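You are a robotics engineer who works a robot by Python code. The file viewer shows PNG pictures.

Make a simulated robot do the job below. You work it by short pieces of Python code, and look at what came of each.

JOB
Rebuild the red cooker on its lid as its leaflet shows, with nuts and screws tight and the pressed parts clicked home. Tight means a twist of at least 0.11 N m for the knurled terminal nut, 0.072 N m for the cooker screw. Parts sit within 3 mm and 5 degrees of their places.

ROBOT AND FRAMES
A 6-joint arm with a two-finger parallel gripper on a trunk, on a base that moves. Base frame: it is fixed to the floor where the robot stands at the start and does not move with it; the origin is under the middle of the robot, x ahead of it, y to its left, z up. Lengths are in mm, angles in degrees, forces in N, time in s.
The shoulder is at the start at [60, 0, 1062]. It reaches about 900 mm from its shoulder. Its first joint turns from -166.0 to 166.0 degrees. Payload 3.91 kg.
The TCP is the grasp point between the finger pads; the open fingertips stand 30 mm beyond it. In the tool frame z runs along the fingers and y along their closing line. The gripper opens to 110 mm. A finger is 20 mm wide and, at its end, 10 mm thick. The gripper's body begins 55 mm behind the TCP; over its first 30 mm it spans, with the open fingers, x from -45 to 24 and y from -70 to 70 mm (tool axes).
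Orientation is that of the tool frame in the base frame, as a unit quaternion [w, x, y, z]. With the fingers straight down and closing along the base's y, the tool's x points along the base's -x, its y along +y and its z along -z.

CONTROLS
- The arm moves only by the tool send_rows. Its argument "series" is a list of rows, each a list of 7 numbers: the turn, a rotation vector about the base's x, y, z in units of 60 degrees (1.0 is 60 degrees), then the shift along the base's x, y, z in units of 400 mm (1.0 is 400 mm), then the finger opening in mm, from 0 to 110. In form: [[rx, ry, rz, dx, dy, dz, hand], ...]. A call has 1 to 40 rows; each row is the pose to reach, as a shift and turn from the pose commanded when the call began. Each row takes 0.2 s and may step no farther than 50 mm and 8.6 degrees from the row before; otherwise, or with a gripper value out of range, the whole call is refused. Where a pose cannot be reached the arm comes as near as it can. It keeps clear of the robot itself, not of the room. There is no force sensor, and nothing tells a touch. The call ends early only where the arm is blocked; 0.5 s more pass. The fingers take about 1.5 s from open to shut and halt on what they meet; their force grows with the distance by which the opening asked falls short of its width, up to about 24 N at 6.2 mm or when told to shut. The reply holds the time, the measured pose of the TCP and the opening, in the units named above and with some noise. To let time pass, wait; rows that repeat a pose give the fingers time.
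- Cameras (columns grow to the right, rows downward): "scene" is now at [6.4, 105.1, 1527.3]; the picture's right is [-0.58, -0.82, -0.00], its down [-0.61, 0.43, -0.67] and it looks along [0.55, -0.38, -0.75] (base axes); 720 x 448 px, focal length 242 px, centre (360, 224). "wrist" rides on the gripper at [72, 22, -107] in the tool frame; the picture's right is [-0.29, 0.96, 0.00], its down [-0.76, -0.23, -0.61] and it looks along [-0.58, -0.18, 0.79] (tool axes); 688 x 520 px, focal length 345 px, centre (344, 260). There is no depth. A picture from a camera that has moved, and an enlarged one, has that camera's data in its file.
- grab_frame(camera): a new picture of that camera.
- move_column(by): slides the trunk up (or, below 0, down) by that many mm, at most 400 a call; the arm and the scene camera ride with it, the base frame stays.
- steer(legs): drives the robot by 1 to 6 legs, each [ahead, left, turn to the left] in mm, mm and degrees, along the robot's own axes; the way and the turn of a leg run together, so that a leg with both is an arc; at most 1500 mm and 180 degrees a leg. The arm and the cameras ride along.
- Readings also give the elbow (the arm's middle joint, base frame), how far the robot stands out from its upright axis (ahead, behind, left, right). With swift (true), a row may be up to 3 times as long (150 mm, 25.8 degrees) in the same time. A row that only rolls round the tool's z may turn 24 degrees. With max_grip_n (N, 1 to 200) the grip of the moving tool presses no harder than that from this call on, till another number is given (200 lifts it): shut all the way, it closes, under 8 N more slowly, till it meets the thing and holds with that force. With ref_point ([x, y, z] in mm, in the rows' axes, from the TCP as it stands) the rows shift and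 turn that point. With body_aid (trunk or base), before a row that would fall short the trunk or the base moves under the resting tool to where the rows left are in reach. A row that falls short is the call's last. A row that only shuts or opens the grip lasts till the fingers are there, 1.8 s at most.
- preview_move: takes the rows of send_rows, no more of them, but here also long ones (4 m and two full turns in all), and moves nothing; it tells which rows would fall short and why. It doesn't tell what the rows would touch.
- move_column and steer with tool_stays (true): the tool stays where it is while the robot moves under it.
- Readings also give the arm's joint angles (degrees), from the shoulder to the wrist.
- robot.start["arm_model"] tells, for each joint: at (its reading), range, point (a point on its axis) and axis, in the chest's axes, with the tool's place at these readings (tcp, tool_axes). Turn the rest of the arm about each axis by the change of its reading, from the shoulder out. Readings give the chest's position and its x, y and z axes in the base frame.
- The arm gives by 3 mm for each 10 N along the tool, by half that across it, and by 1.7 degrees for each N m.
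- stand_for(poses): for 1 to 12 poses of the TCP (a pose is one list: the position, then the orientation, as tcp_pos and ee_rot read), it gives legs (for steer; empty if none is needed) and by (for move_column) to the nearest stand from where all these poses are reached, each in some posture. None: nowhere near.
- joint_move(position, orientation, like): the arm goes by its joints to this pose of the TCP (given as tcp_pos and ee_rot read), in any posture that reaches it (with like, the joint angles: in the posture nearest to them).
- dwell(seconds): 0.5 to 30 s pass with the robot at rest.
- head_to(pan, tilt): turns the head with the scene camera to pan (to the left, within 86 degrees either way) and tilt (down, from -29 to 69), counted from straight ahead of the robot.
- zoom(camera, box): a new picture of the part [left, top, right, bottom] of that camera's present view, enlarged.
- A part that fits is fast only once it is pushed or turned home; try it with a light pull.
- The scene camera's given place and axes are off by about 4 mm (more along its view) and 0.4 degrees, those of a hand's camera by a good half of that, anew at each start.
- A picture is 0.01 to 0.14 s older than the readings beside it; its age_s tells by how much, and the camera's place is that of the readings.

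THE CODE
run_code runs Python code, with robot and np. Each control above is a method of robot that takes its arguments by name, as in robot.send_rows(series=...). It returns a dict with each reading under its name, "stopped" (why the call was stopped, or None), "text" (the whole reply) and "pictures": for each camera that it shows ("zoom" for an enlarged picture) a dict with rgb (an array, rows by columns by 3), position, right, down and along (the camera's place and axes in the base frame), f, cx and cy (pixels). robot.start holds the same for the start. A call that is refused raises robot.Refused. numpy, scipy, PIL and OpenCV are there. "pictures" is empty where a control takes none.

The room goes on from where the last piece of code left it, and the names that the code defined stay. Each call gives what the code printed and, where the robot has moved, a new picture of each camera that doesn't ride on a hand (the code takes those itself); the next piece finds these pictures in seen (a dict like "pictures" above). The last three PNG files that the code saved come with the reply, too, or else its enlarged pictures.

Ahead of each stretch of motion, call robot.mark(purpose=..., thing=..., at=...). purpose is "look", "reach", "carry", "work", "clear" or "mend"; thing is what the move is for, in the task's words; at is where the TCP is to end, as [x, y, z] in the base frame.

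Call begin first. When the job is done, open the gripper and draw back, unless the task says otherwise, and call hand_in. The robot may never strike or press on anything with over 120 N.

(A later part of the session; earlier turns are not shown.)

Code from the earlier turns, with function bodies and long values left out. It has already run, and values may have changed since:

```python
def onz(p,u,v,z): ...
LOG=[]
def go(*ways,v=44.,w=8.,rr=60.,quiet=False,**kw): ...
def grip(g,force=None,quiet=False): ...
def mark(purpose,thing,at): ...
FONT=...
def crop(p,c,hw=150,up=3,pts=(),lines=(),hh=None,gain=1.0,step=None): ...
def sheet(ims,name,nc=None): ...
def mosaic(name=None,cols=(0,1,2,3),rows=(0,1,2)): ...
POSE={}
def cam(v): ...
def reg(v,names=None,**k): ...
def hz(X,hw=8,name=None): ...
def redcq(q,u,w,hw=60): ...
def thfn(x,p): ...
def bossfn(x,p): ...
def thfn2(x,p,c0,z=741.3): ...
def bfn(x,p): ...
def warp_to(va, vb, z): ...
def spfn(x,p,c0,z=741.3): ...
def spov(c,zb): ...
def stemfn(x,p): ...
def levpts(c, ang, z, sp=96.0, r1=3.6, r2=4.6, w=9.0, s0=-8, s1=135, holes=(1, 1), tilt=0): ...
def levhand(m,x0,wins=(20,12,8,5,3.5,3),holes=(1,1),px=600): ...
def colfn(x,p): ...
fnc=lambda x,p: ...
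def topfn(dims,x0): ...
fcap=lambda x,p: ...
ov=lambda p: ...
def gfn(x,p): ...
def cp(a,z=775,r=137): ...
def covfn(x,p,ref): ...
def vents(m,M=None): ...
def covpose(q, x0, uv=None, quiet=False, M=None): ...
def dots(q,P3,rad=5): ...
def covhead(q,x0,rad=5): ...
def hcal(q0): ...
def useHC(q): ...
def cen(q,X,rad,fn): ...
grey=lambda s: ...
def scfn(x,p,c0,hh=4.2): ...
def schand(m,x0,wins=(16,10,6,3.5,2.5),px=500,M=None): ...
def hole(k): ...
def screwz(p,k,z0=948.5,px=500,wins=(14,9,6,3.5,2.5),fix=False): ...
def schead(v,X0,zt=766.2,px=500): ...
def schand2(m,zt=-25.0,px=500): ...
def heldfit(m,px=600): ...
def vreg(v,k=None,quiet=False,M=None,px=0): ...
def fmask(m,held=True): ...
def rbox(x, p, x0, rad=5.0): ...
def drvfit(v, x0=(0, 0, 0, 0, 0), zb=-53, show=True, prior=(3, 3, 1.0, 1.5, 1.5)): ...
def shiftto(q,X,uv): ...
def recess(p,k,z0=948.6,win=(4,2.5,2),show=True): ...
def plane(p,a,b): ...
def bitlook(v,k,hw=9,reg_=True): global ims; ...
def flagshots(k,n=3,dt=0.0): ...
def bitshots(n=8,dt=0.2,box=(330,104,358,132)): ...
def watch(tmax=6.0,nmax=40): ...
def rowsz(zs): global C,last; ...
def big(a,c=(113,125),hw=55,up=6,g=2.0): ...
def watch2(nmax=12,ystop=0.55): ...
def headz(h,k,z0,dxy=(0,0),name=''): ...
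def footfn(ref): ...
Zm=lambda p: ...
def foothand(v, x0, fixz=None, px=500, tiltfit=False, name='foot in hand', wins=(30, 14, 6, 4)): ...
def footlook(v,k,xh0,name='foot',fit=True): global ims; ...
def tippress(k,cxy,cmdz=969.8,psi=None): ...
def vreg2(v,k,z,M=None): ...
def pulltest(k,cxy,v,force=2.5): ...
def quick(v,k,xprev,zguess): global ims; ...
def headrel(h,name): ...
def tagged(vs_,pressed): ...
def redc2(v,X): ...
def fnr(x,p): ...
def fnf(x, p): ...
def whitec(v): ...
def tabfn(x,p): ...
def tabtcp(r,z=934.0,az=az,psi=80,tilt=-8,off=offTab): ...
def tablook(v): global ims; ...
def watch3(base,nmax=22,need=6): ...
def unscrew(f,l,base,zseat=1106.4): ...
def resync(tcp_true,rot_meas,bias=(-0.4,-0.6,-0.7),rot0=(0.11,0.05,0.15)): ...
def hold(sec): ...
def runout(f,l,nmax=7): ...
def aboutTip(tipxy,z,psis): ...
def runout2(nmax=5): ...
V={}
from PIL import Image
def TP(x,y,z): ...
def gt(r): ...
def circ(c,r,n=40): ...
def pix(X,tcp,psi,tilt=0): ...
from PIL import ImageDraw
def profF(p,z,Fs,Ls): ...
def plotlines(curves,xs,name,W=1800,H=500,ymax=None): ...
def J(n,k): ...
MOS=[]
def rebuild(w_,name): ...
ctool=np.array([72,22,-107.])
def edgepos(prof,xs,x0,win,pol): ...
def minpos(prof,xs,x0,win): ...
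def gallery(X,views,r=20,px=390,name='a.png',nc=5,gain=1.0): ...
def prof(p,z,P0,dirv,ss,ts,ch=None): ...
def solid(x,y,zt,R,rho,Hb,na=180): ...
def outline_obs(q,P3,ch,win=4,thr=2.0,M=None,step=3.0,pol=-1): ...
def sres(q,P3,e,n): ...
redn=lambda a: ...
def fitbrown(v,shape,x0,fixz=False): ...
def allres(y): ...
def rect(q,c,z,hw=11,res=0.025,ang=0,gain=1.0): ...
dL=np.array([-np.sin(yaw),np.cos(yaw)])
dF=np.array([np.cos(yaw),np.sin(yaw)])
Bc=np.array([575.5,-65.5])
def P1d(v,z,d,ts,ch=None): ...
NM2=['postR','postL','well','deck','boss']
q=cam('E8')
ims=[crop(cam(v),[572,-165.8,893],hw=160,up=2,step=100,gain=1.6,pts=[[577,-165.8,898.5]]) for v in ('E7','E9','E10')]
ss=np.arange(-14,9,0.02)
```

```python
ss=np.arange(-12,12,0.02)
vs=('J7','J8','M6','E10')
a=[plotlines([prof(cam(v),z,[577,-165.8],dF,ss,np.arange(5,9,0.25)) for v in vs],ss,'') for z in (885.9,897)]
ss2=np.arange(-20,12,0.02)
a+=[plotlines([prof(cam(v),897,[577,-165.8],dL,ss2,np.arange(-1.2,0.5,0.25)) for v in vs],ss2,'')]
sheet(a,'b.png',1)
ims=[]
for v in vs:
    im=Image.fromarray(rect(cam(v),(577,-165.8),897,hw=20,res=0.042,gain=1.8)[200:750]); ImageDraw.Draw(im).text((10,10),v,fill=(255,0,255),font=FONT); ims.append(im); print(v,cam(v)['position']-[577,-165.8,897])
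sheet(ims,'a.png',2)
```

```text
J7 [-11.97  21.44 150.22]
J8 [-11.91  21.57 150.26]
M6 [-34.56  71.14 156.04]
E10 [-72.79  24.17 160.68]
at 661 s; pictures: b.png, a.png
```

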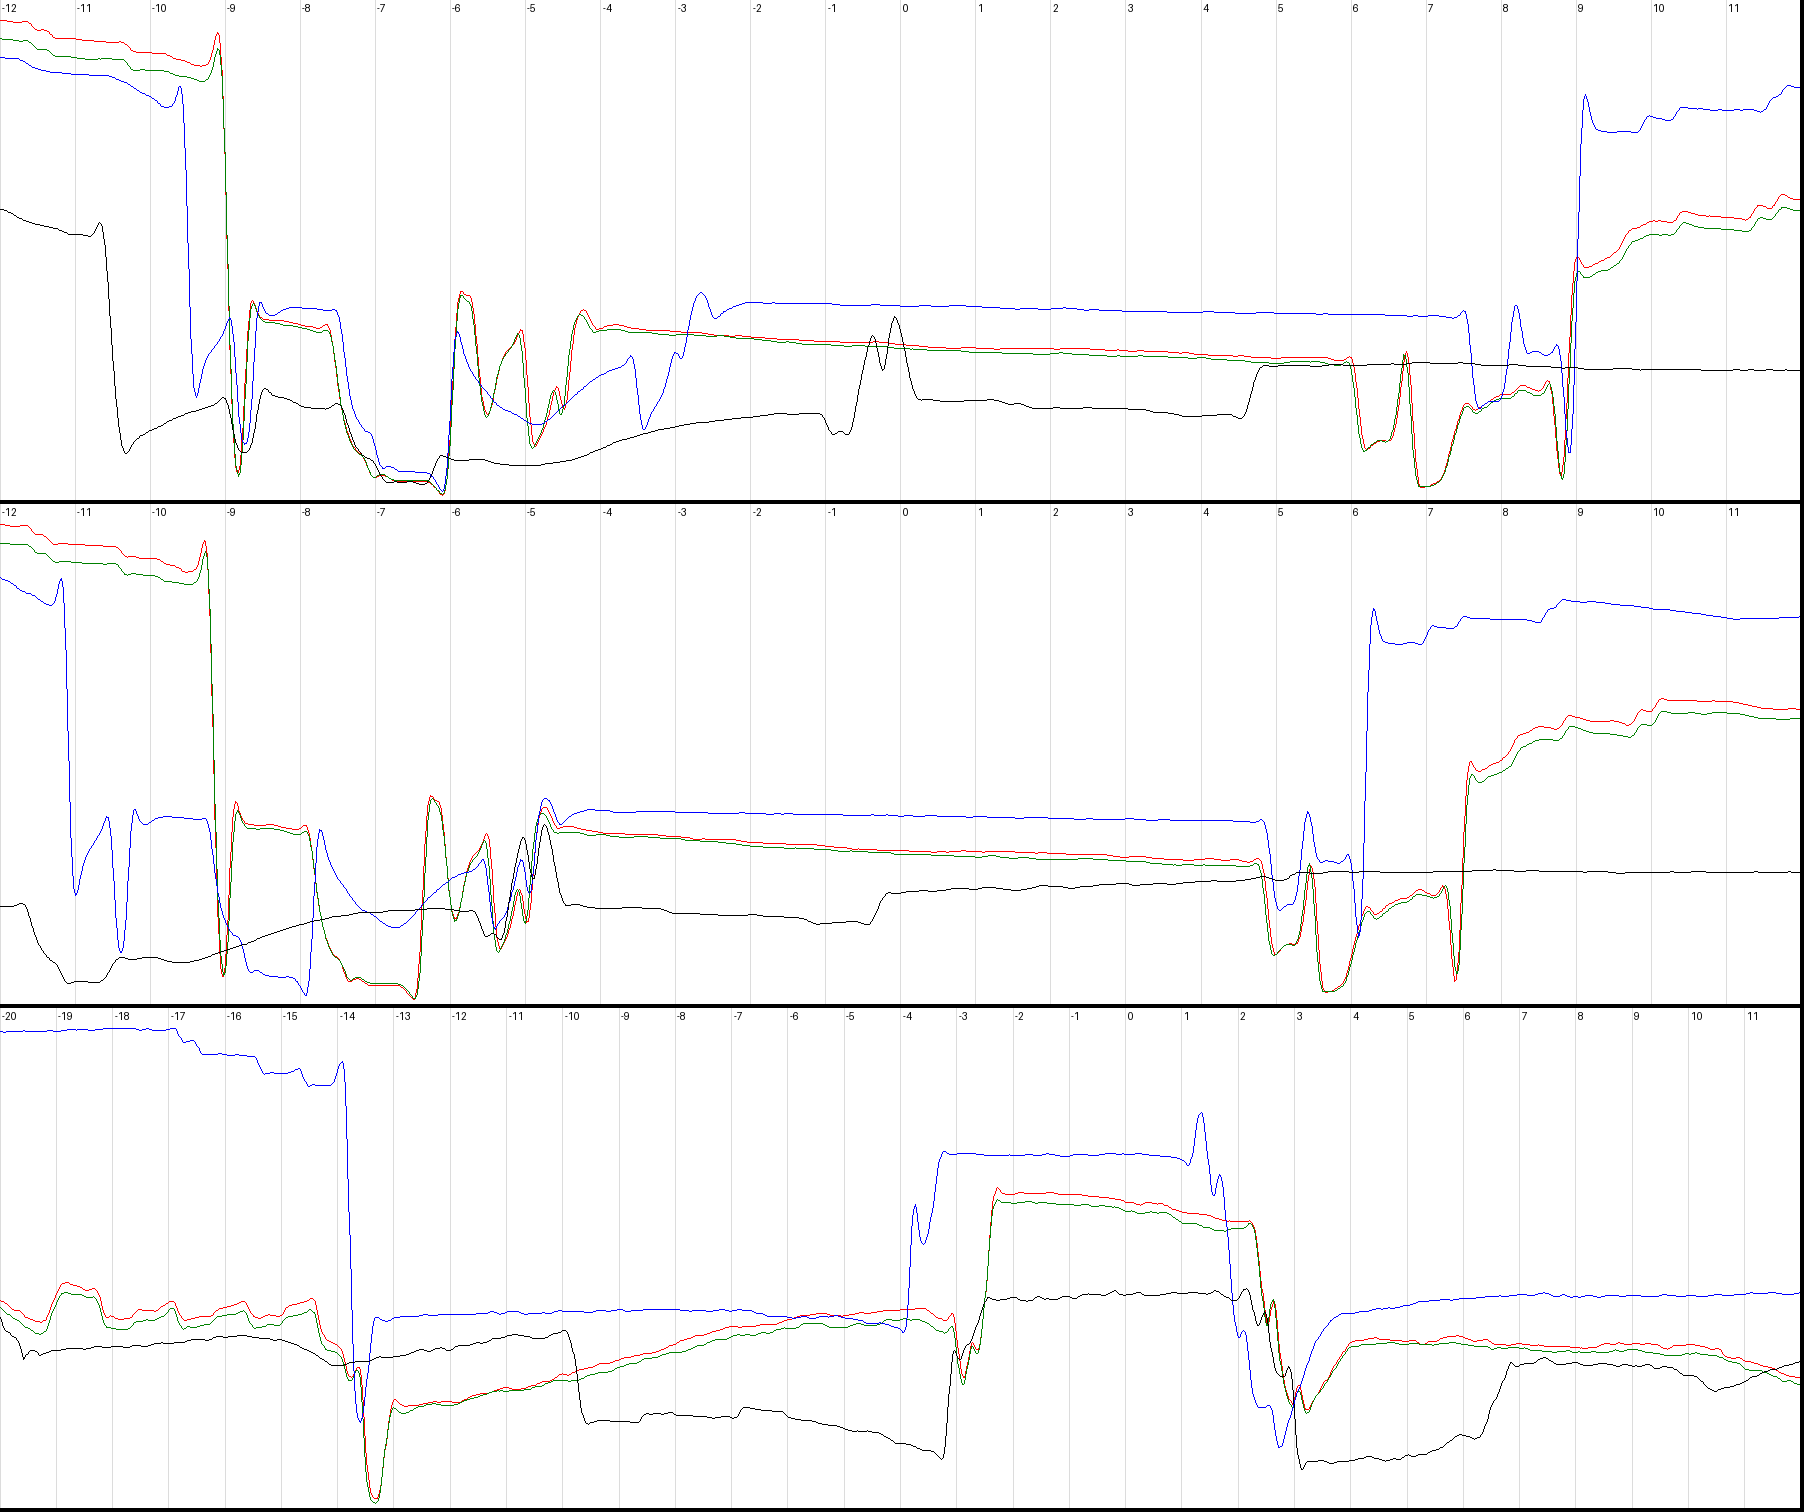

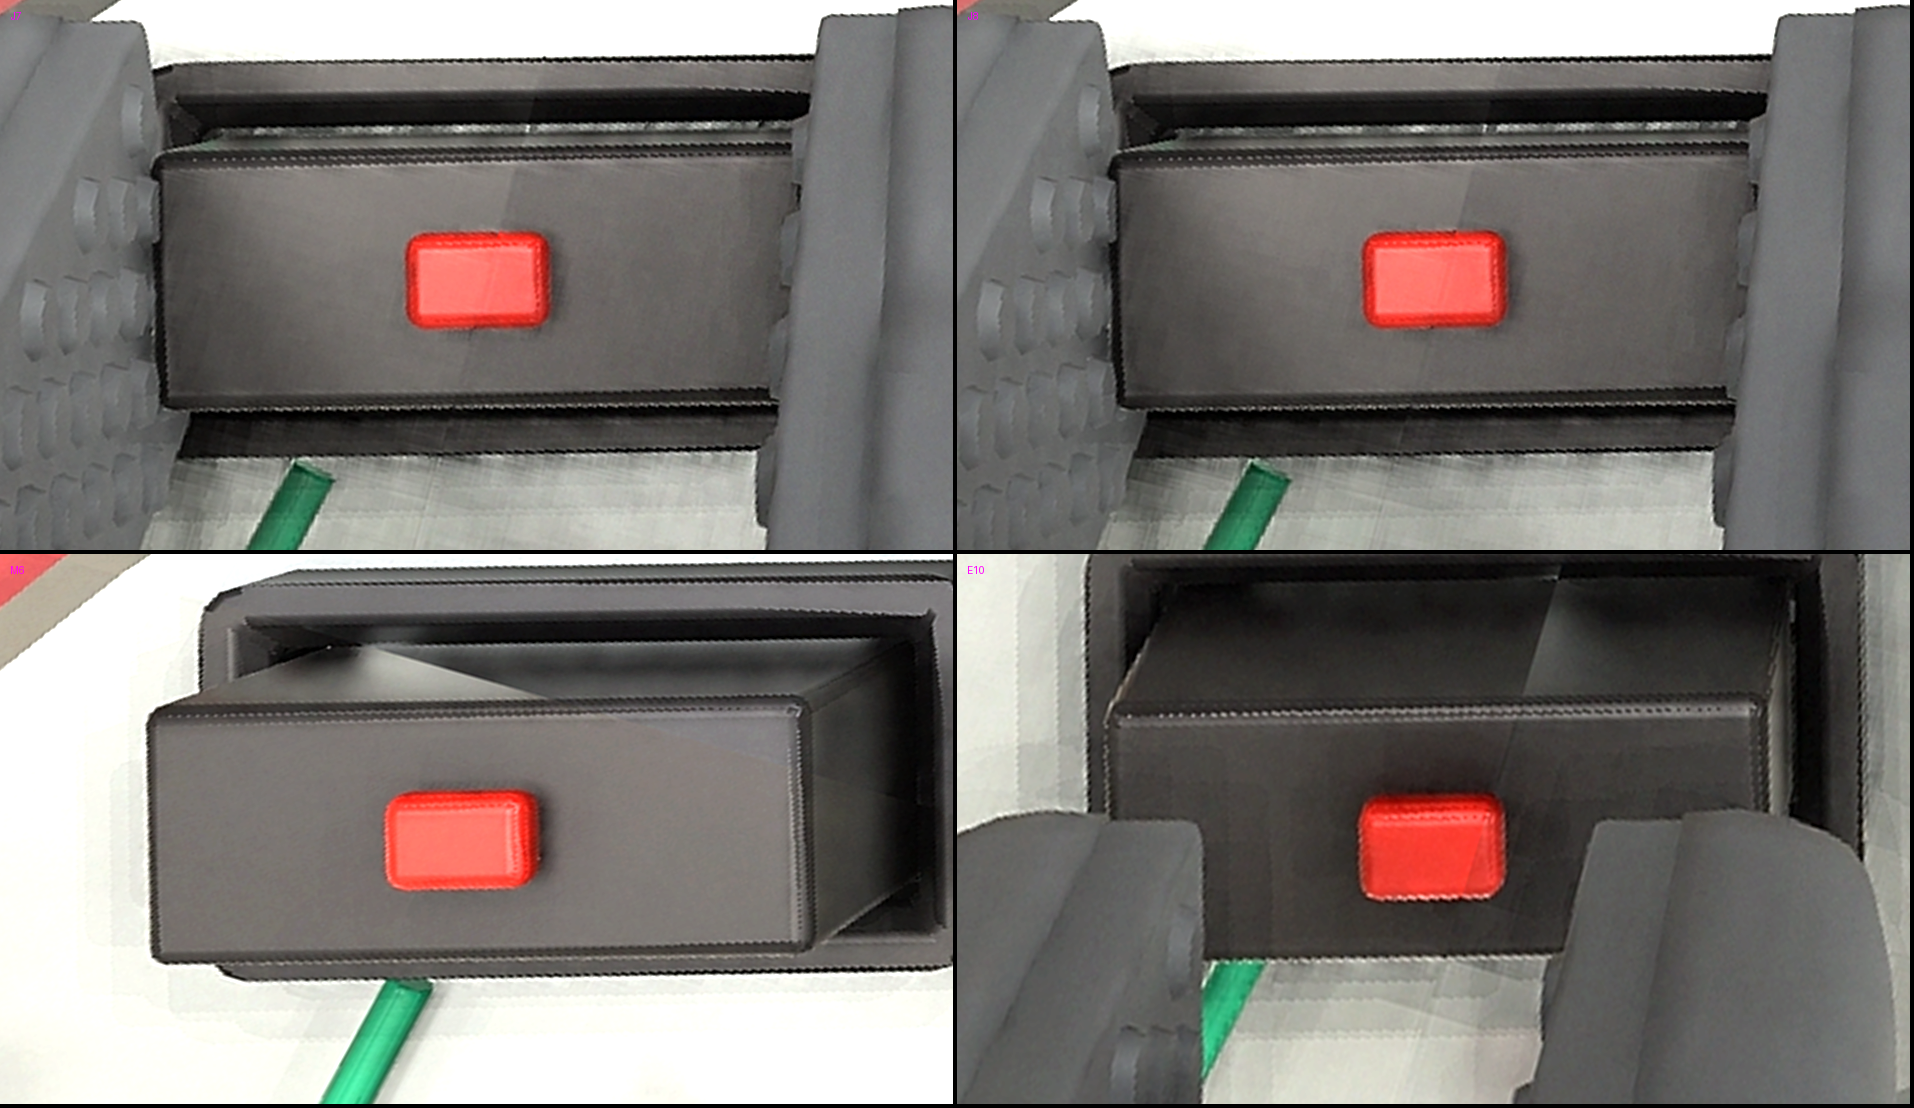

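```python
for n in ['N9','N10','N11','N12','N13','N14','N15','N16','N17','K5','K6','K7','K8','K9','K10','L4','L5','L6']:
    t,R=POSE[n]; c=t+R@ctool
    d=sorted([(round(float(np.linalg.norm(m[1]-c)),1),m[0]) for m in MOS])[:3]
    print(n,np.round(t,1),d)
print([m[0] for m in MOS if 1830<m[0]<2350])
gallery([576.2,-115.8,928],['N12','N17','E7','E8','E9','E10'],r=14,px=600,nc=3,name='a.png')
gallery([671.7,-114.8,893],['K7','K10','P1','P2','E1','E3','E4','E6'],r=30,px=480,nc=4,name='b.png',gain=1.3)
```

```text
N9 [ 576.6 -116.1  957.6] [(0.7, 2192), (1.1, 2297), (1.4, 2148)]
N10 [ 577.2 -115.7  951.1] [(1.3, 2206), (3.1, 2283), (3.2, 2163)]
N11 [ 577.5 -115.2  954.8] [(1.3, 2223), (1.7, 2283), (2.9, 2297)]
N12 [ 575.7 -115.4  970.7] [(1.6, 2238), (3.3, 2118), (6.2, 2253)]
N13 [ 575.9 -115.6  964.2] [(1.3, 2253), (1.4, 2133), (1.4, 2267)]
N14 [ 575.9 -115.4  964. ] [(1.2, 2253), (1.3, 2267), (1.6, 2133)]
N15 [ 577.  -115.6  954.3] [(1.0, 2283), (1.7, 2223), (2.6, 2163)]
N16 [ 576.2 -115.6  956.2] [(1.3, 2177), (1.4, 2223), (1.7, 2297)]
N17 [ 576.7 -115.5  959. ] [(1.6, 2312), (2.3, 2192), (3.0, 2297)]
K5 [ 671.9 -115.6  939.3] [(1.1, 1852), (2.2, 1912), (6.5, 1990)]
K6 [ 671.8 -115.4  920.2] [(1.0, 1926), (1.8, 212), (2.7, 1882)]
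K7 [ 671.9 -115.4  920.1] [(0.9, 1926), (1.9, 212), (2.9, 1882)]
K8 [ 671.6 -115.   921.5] [(1.1, 1926), (2.2, 1897), (2.8, 212)]
K9 [ 672.8 -115.2  937.8] [(1.1, 1912), (2.3, 1852), (5.3, 1990)]
K10 [ 672.7 -114.3  920. ] [(0.9, 1926), (1.4, 212), (3.9, 1897)]
L4 [ 672.4 -115.3  969.6] [(2.3, 1960), (9.9, 2328), (12.6, 2343)]
L5 [ 673.5 -113.7  955. ] [(1.1, 1837), (1.9, 1975), (3.2, 2343)]
L6 [ 672.9 -114.7  933.8] [(1.4, 1990), (2.9, 182), (4.1, 1912)]
[1837, 1852, 1867, 1882, 1897, 1912, 1926, 1960, 1975, 1990, 2006, 2021, 2037, 2052, 2067, 2084, 2118, 2133, 2148, 2163, 2177, 2192, 2206, 2223, 2238, 2253, 2267, 2283, 2297, 2312, 2328, 2343]
N12 [1374.  777.] tanF -0.48 tanL 0.14 dist 169
N17 [1373.  815.] tanF -0.51 tanL 0.15 dist 158
E7 [1833.  761.] tanF -0.57 tanL -0.21 dist 151
E8 [1893.  824.] tanF -0.64 tanL -0.25 dist 137
E9 [1918.  843.] tanF -0.66 tanL -0.27 dist 132
E10 [1825.  749.] tanF -0.56 tanL -0.20 dist 151
K7 [1379.  833.] tanF -0.53 tanL 0.15 dist 155
K10 [1368.  830.] tanF -0.53 tanL 0.15 dist 155
P1 [1371.  688.] tanF -0.41 tanL 0.12 dist 190
P2 [1368.  688.] tanF -0.41 tanL 0.12 dist 189
E1 [695. 869.] tanF -0.40 tanL 0.71 dist 227
E3 [691. 875.] tanF -0.40 tanL 0.72 dist 226
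E4 [2242.  430.] tanF -0.39 tanL -0.50 dist 197
E6 [2227.  424.] tanF -0.39 tanL -0.49 dist 197
at 661 s; pictures: a.png, b.png
```

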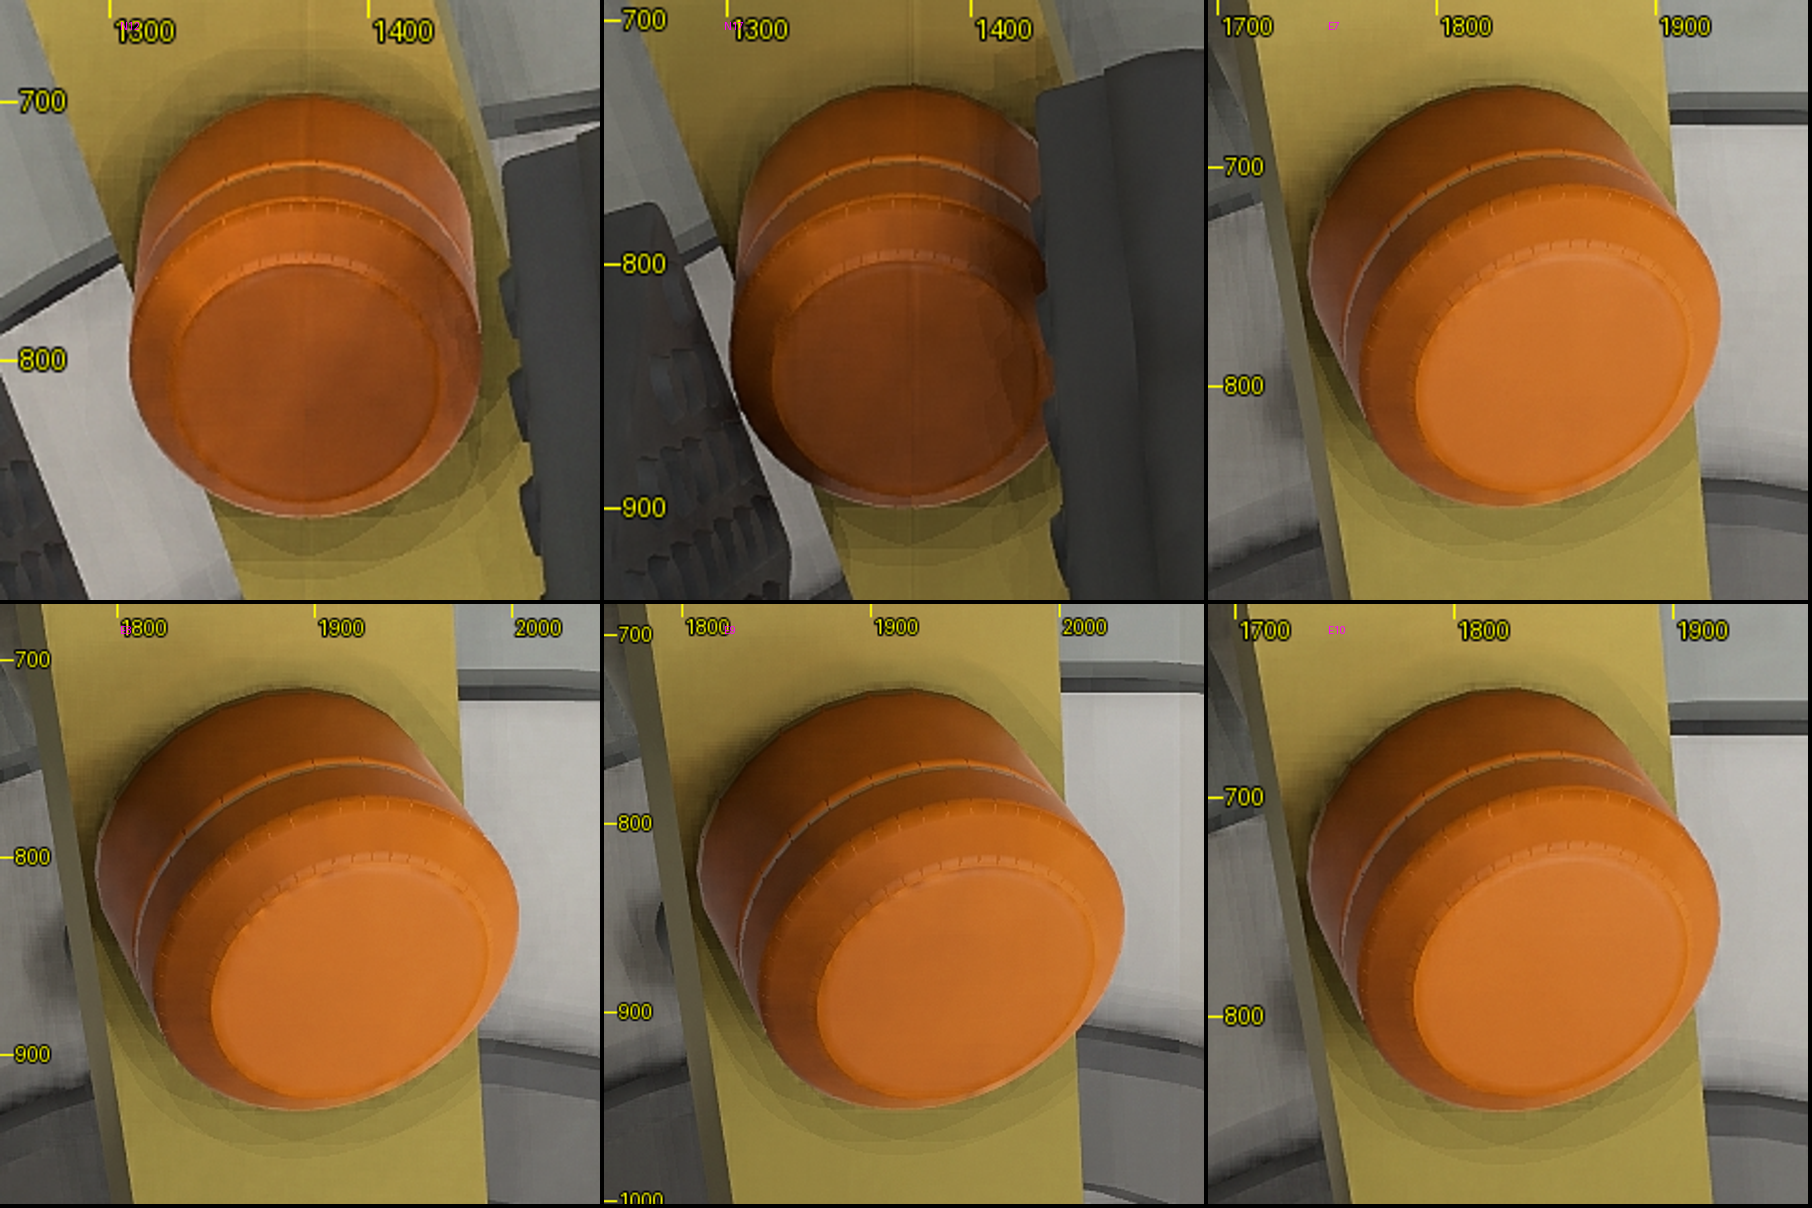

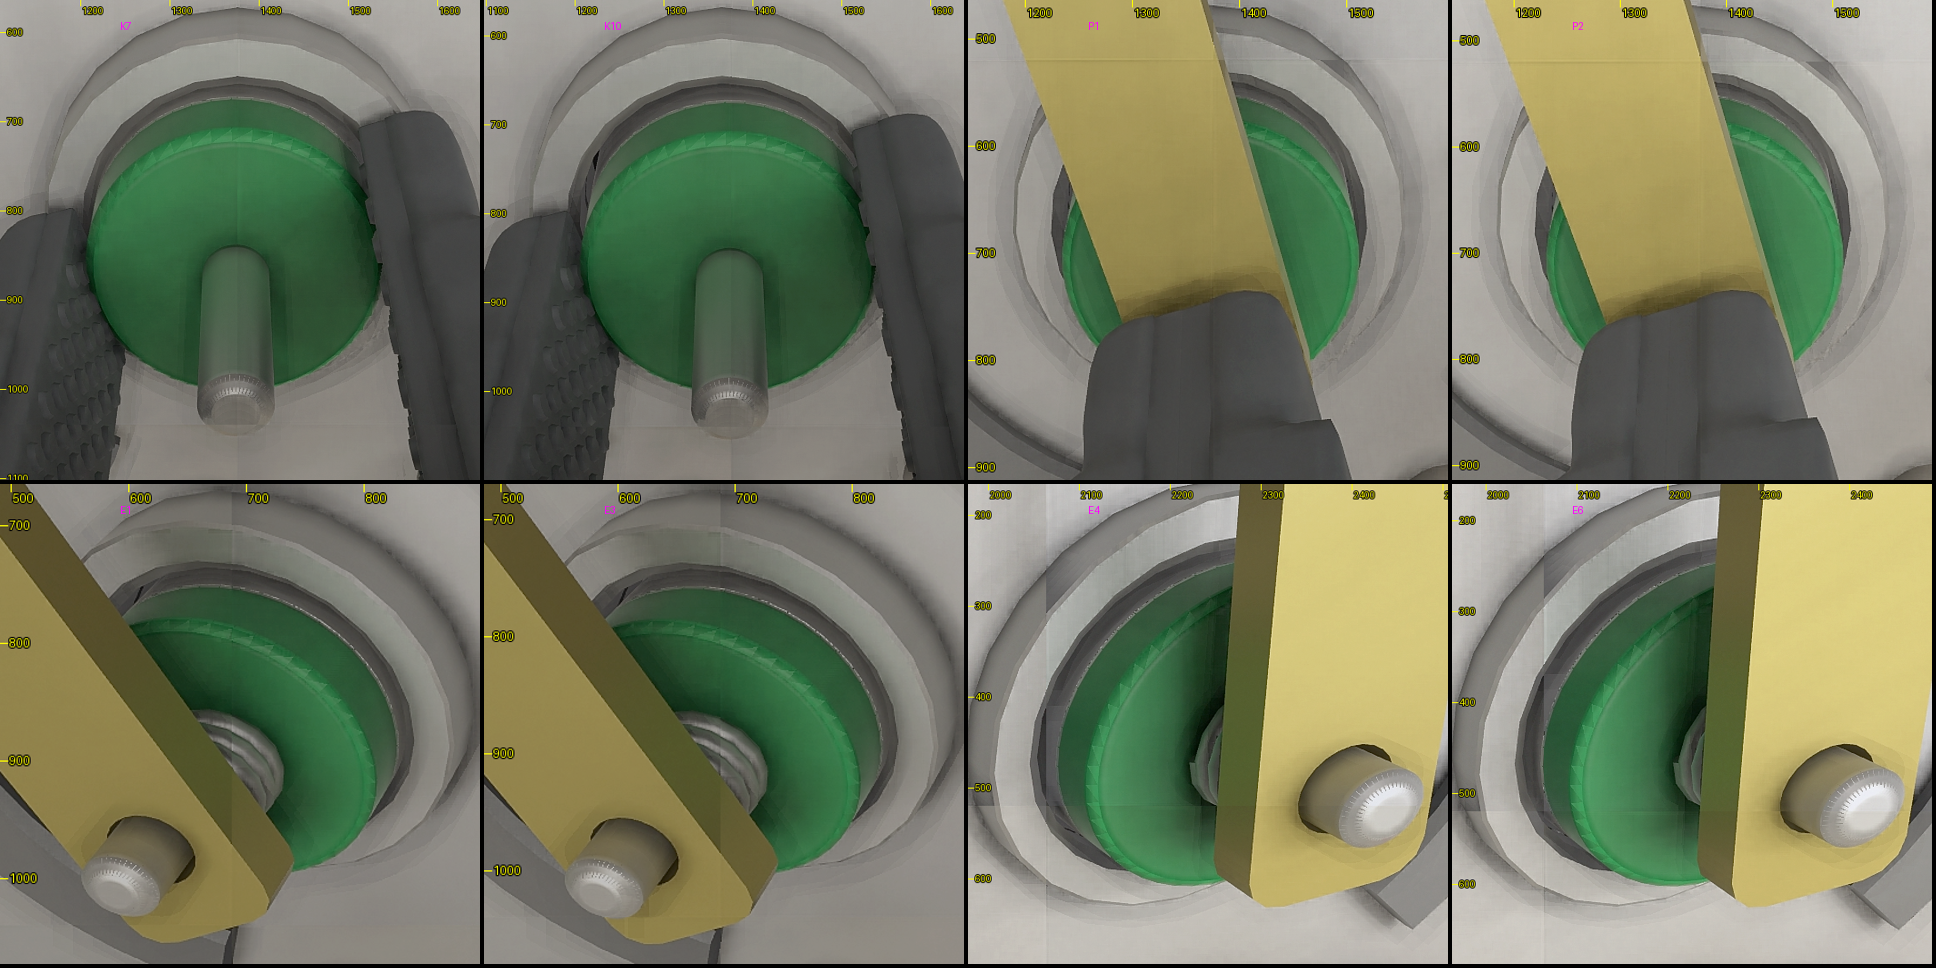

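```python
for n,i in dict(N9=2192,N10=2206,N11=2223,N13=2253,N14=2267,N15=2283,N16=2297).items():
    p=rebuild(i,n); t,R=POSE[n]
    Lg=min(LOG[180:200],key=lambda l:np.linalg.norm(l[1]-t)); p['C']=Lg[0].copy(); p['read']=Lg
ss=np.arange(-14,12,0.02); pv=np.array([576.16,-115.79])
def cp(v,z):
    q=cam(v); d=pv-q['position'][:2]; return prof(q,z,pv,d,ss,np.arange(-1,1.1,0.25),ch=lambda a:a.mean(2))
sheet([plotlines([cp(v,934.3) for v in ('N10','N11','N12','N15','N17')],ss,''),plotlines([cp(v,934.3) for v in ('E7','E8','E9','E10','N17')],ss,''),plotlines([cp(v,921.3) for v in ('N10','N12','N14','N17','E7','E10')],ss,'')],'a.png',1)
for v in ('N10','N11','N12','N14','N15','N17','E7','E8','E9','E10'):
    d=cam(v)['position']-np.r_[pv,934.3]; print(v,'tan %.2f'%(np.hypot(*d[:2])/d[2]))
```

```text
N10 tan 0.59
N11 tan 0.57
N12 tan 0.52
N14 tan 0.55
N15 tan 0.58
N17 tan 0.56
E7 tan 0.63
E8 tan 0.72
E9 tan 0.76
E10 tan 0.62
at 661 s; pictures: a.png
```

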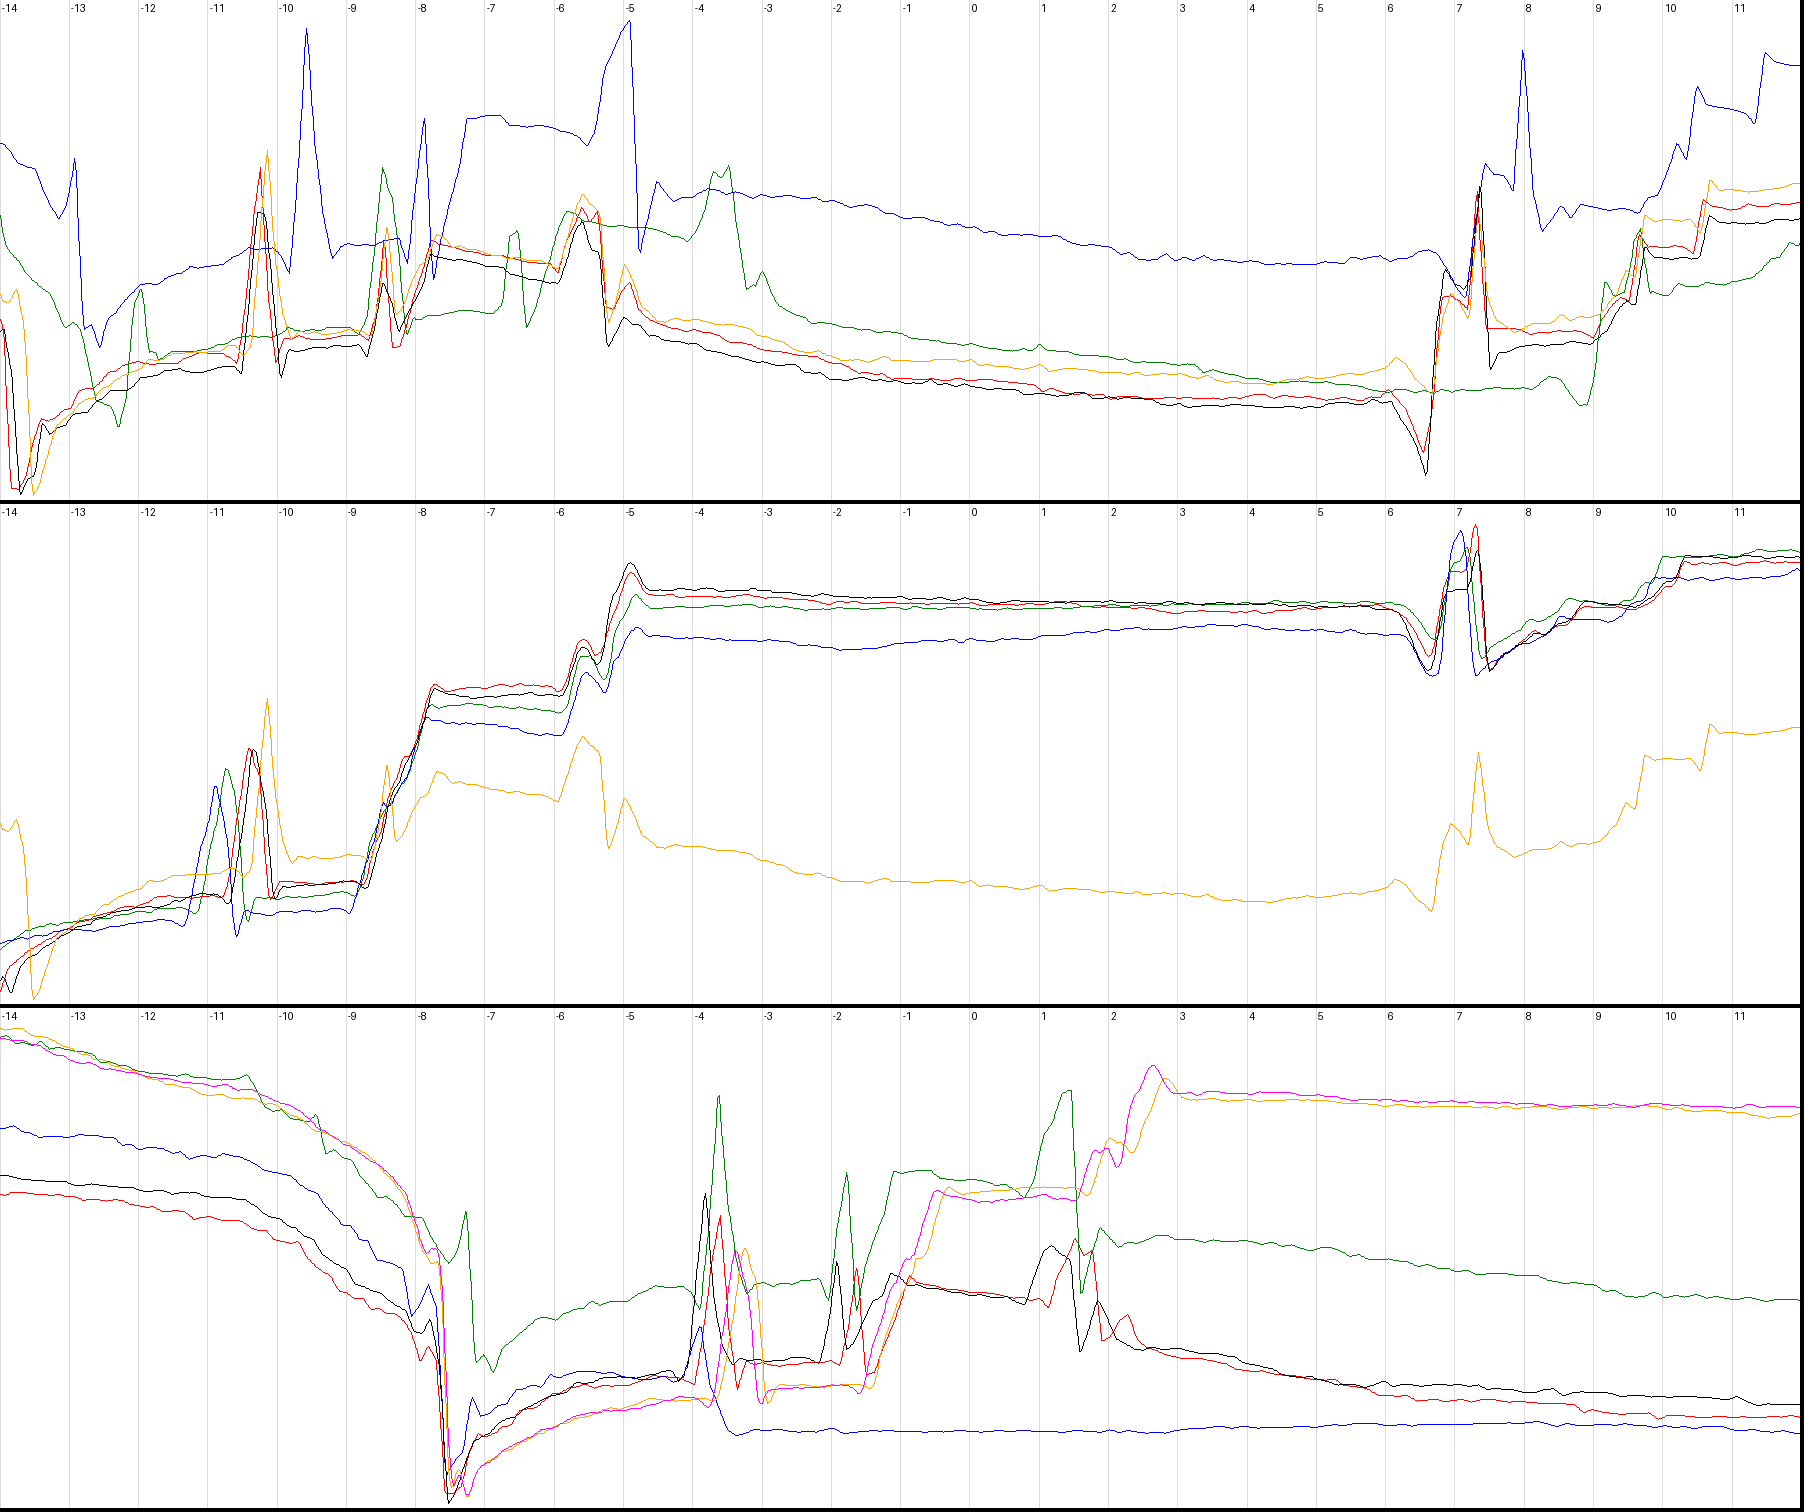

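```python
ss=np.arange(10,22,0.02)
def nearprof(v,z,sgn): return prof(cam(v),z,Bc,dL*sgn,ss,np.arange(-2.5,2.6,0.25))
out=[];out2=[]
for v,sg in (('H6',1),('H7',1),('J7',-1),('E7',-1),('E10',-1)):
    ph=nearprof(v,885.9,sg); a=edgepos(ph,ss,16.55,0.9,1); b=edgepos(ph,ss,a+1.9,0.6,-1)
    pb=nearprof(v,894.5,sg); d=cam(v)['position']-np.r_[Bc,894.5]
    sh_=a-16.58; out.append(np.interp(ss+sh_,ss,pb)/pb.mean()); out2.append(np.interp(ss+sh_,ss,ph)/ph.mean()); print(v,'%.2f %.2f tan %.2f'%(a,b-a,(abs(d[1])-15)/d[2]))
sheet([plotlines(out2,ss,''),plotlines(out,ss,'')],'a.png',1)
```

```text
H6 16.32 1.94 tan 0.44
H7 16.22 1.96 tan 0.44
J7 16.56 1.82 tan 0.42
E7 16.70 1.80 tan 0.38
E10 16.68 1.82 tan 0.37
at 661 s; pictures: a.png
```

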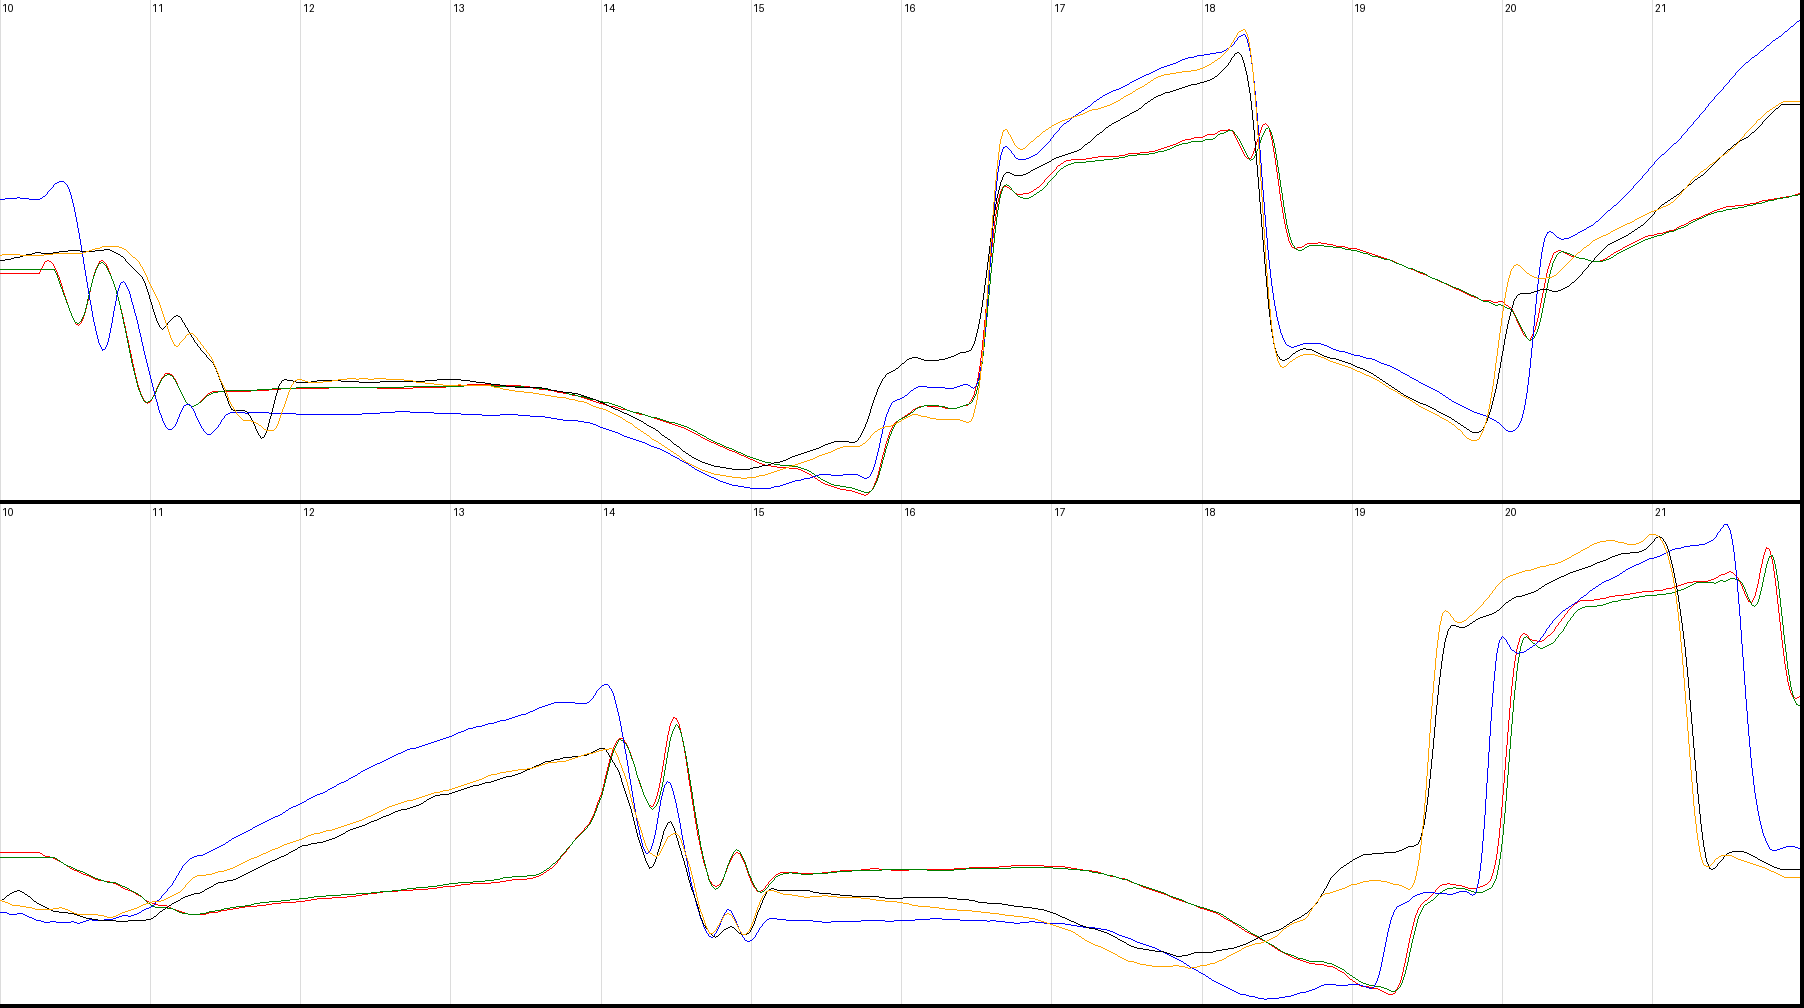

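```python
mark('mend','cover knob',[670,190,846])
go(dict(f=582,l=-155,z=986,g=20,v=32),dict(f=650,l=100,z=986,psi=197,g=56,v=44),dict(f=669.7,l=189.6,z=895,psi=200,v=36),dict(z=864,v=12),rr=28)
mosaic('E11')
def vrel(v,C0=None):
    # hand pose relative to the cover, expressed as if the cover were seated on the cooker
    p=V[v]; keep=p['C'].copy(); p['C']=np.array(C0,float)
    try: r=vreg(v)
    finally: p['C']=keep
    return r
r=vrel('E11',[672.15,-114.7,990,200,0,0,56])
Image.fromarray(V['E11']['rgb']).resize((1376,780)).save('w.png')
```

```text
t 664.2 cmd [669.7 189.6 864.  200.    0.    0.   56. ] | err [ 0.65 -0.79 -0.5 ] rot [ 0.15 -0.06 -0.34] | w 55.6 | j [-55.7, 59.0, 0.0, 63.7, 0.1, 57.3, 36.4] | trunk 88.0 | stop None
E11 tcp [ 671.75 -115.08  989.04] true-cmd [-0.4  -0.38 -0.96] rot [-0.03  0.01 -0.11] vents 28 collar 0 0.00 rim 82 1.02
at 664 s; pictures: scene, w.png
```

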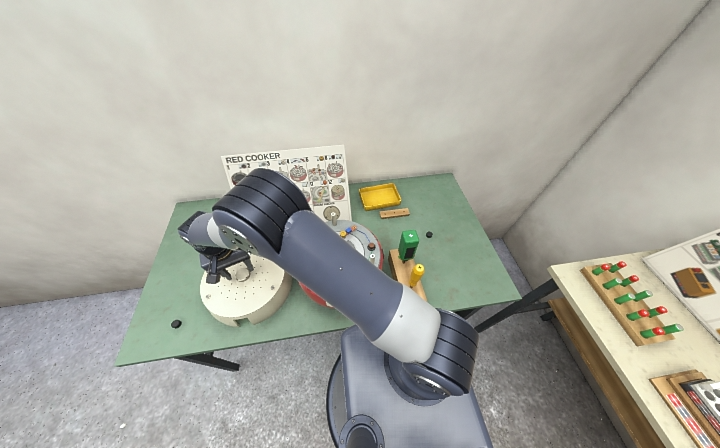

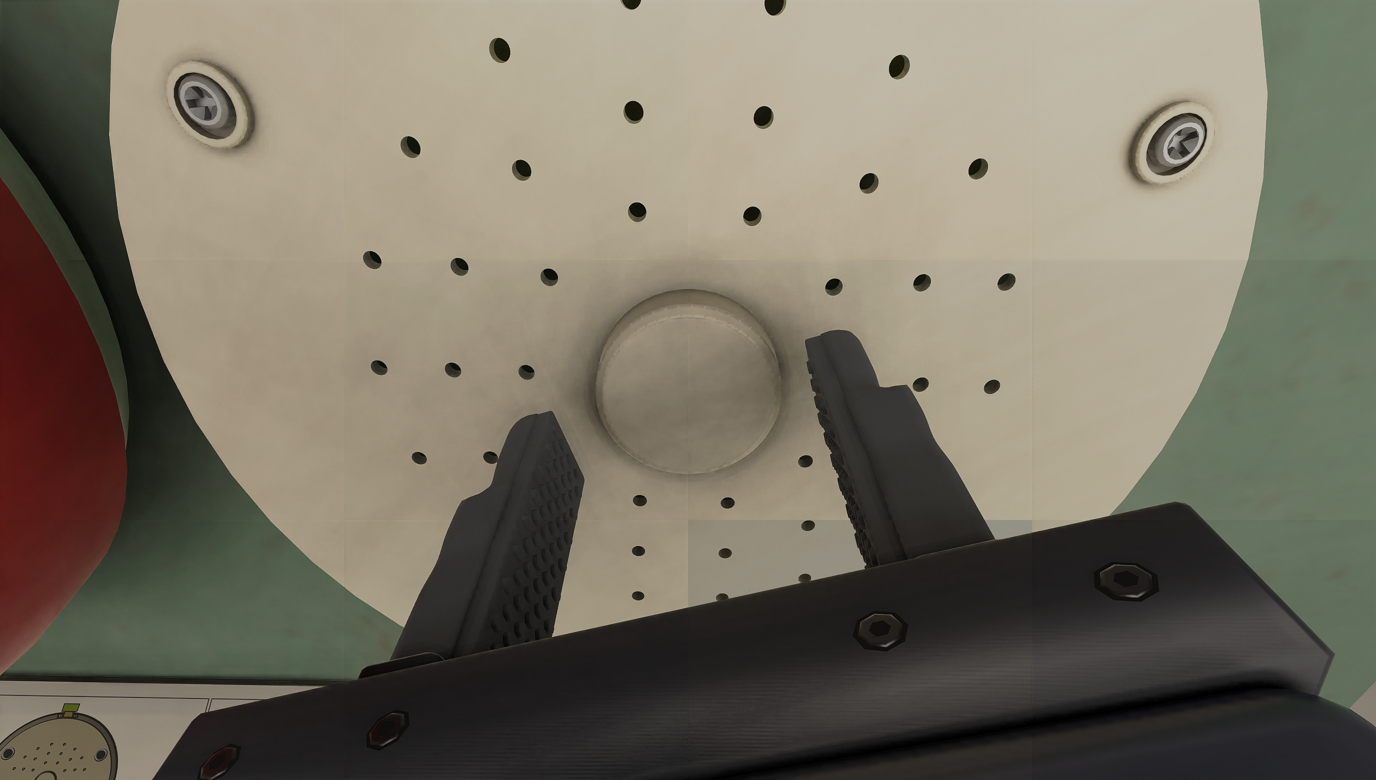

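```python
go(dict(f=669.9,l=189.8,z=846.4,v=6))
grip(0,force=200)
mark('mend','cover back on the cooker',[671.8,-114.9,971.7])
go(dict(z=870,v=10),dict(z=1068,v=34),dict(f=672.0,l=-114.8,z=1068,v=36),dict(z=1048,v=8),rr=26)
mosaic('E12')
r=vrel('E12',[672.15,-114.7,971.5,200,0,0,0])
h=hz([640,-114,900],hw=50)
Image.fromarray(V['E12']['rgb']).resize((1376,780)).save('w.png')
Image.fromarray(h['rgb']).resize((1440,896)).save('h.png')
```

```text
t 665.5 cmd [669.9 189.8 846.4 200.    0.    0.   56. ] | err [-0.2   0.93  0.5 ] rot [ 0.15 -0.06 -0.34] | w 55.6 | j [-55.8, 60.7, 0.0, 63.5, 0.1, 55.7, 36.5] | trunk 88.0 | stop None
t 666.5 cmd [669.9 189.8 846.4 200.    0.    0.    0. ] | err [0.03 0.71 0.9 ] rot [ 0.    0.   -0.45] | w 43.3 | j [-55.8, 60.7, 0.0, 63.4, 0.1, 55.9, 36.5] | trunk 88.0 | stop None
t 670.8 cmd [ 672.  -114.8 1048.   200.     0.     0.     0. ] | err [-0.51 -0.18  0.4 ] rot [-0.05  0.11 -0.34] | w 43.1 | j [-27.1, 14.7, 0.0, 100.2, 0.0, 65.2, 7.9] | trunk 88.0 | stop None
E12 tcp [ 672.16 -114.7   972.92] true-cmd [0.01 0.   1.42] rot [-0.09  0.11 -0.11] vents 23 collar 0 0.00 rim 76 0.82
at 671 s; pictures: scene, w.png, h.png
```

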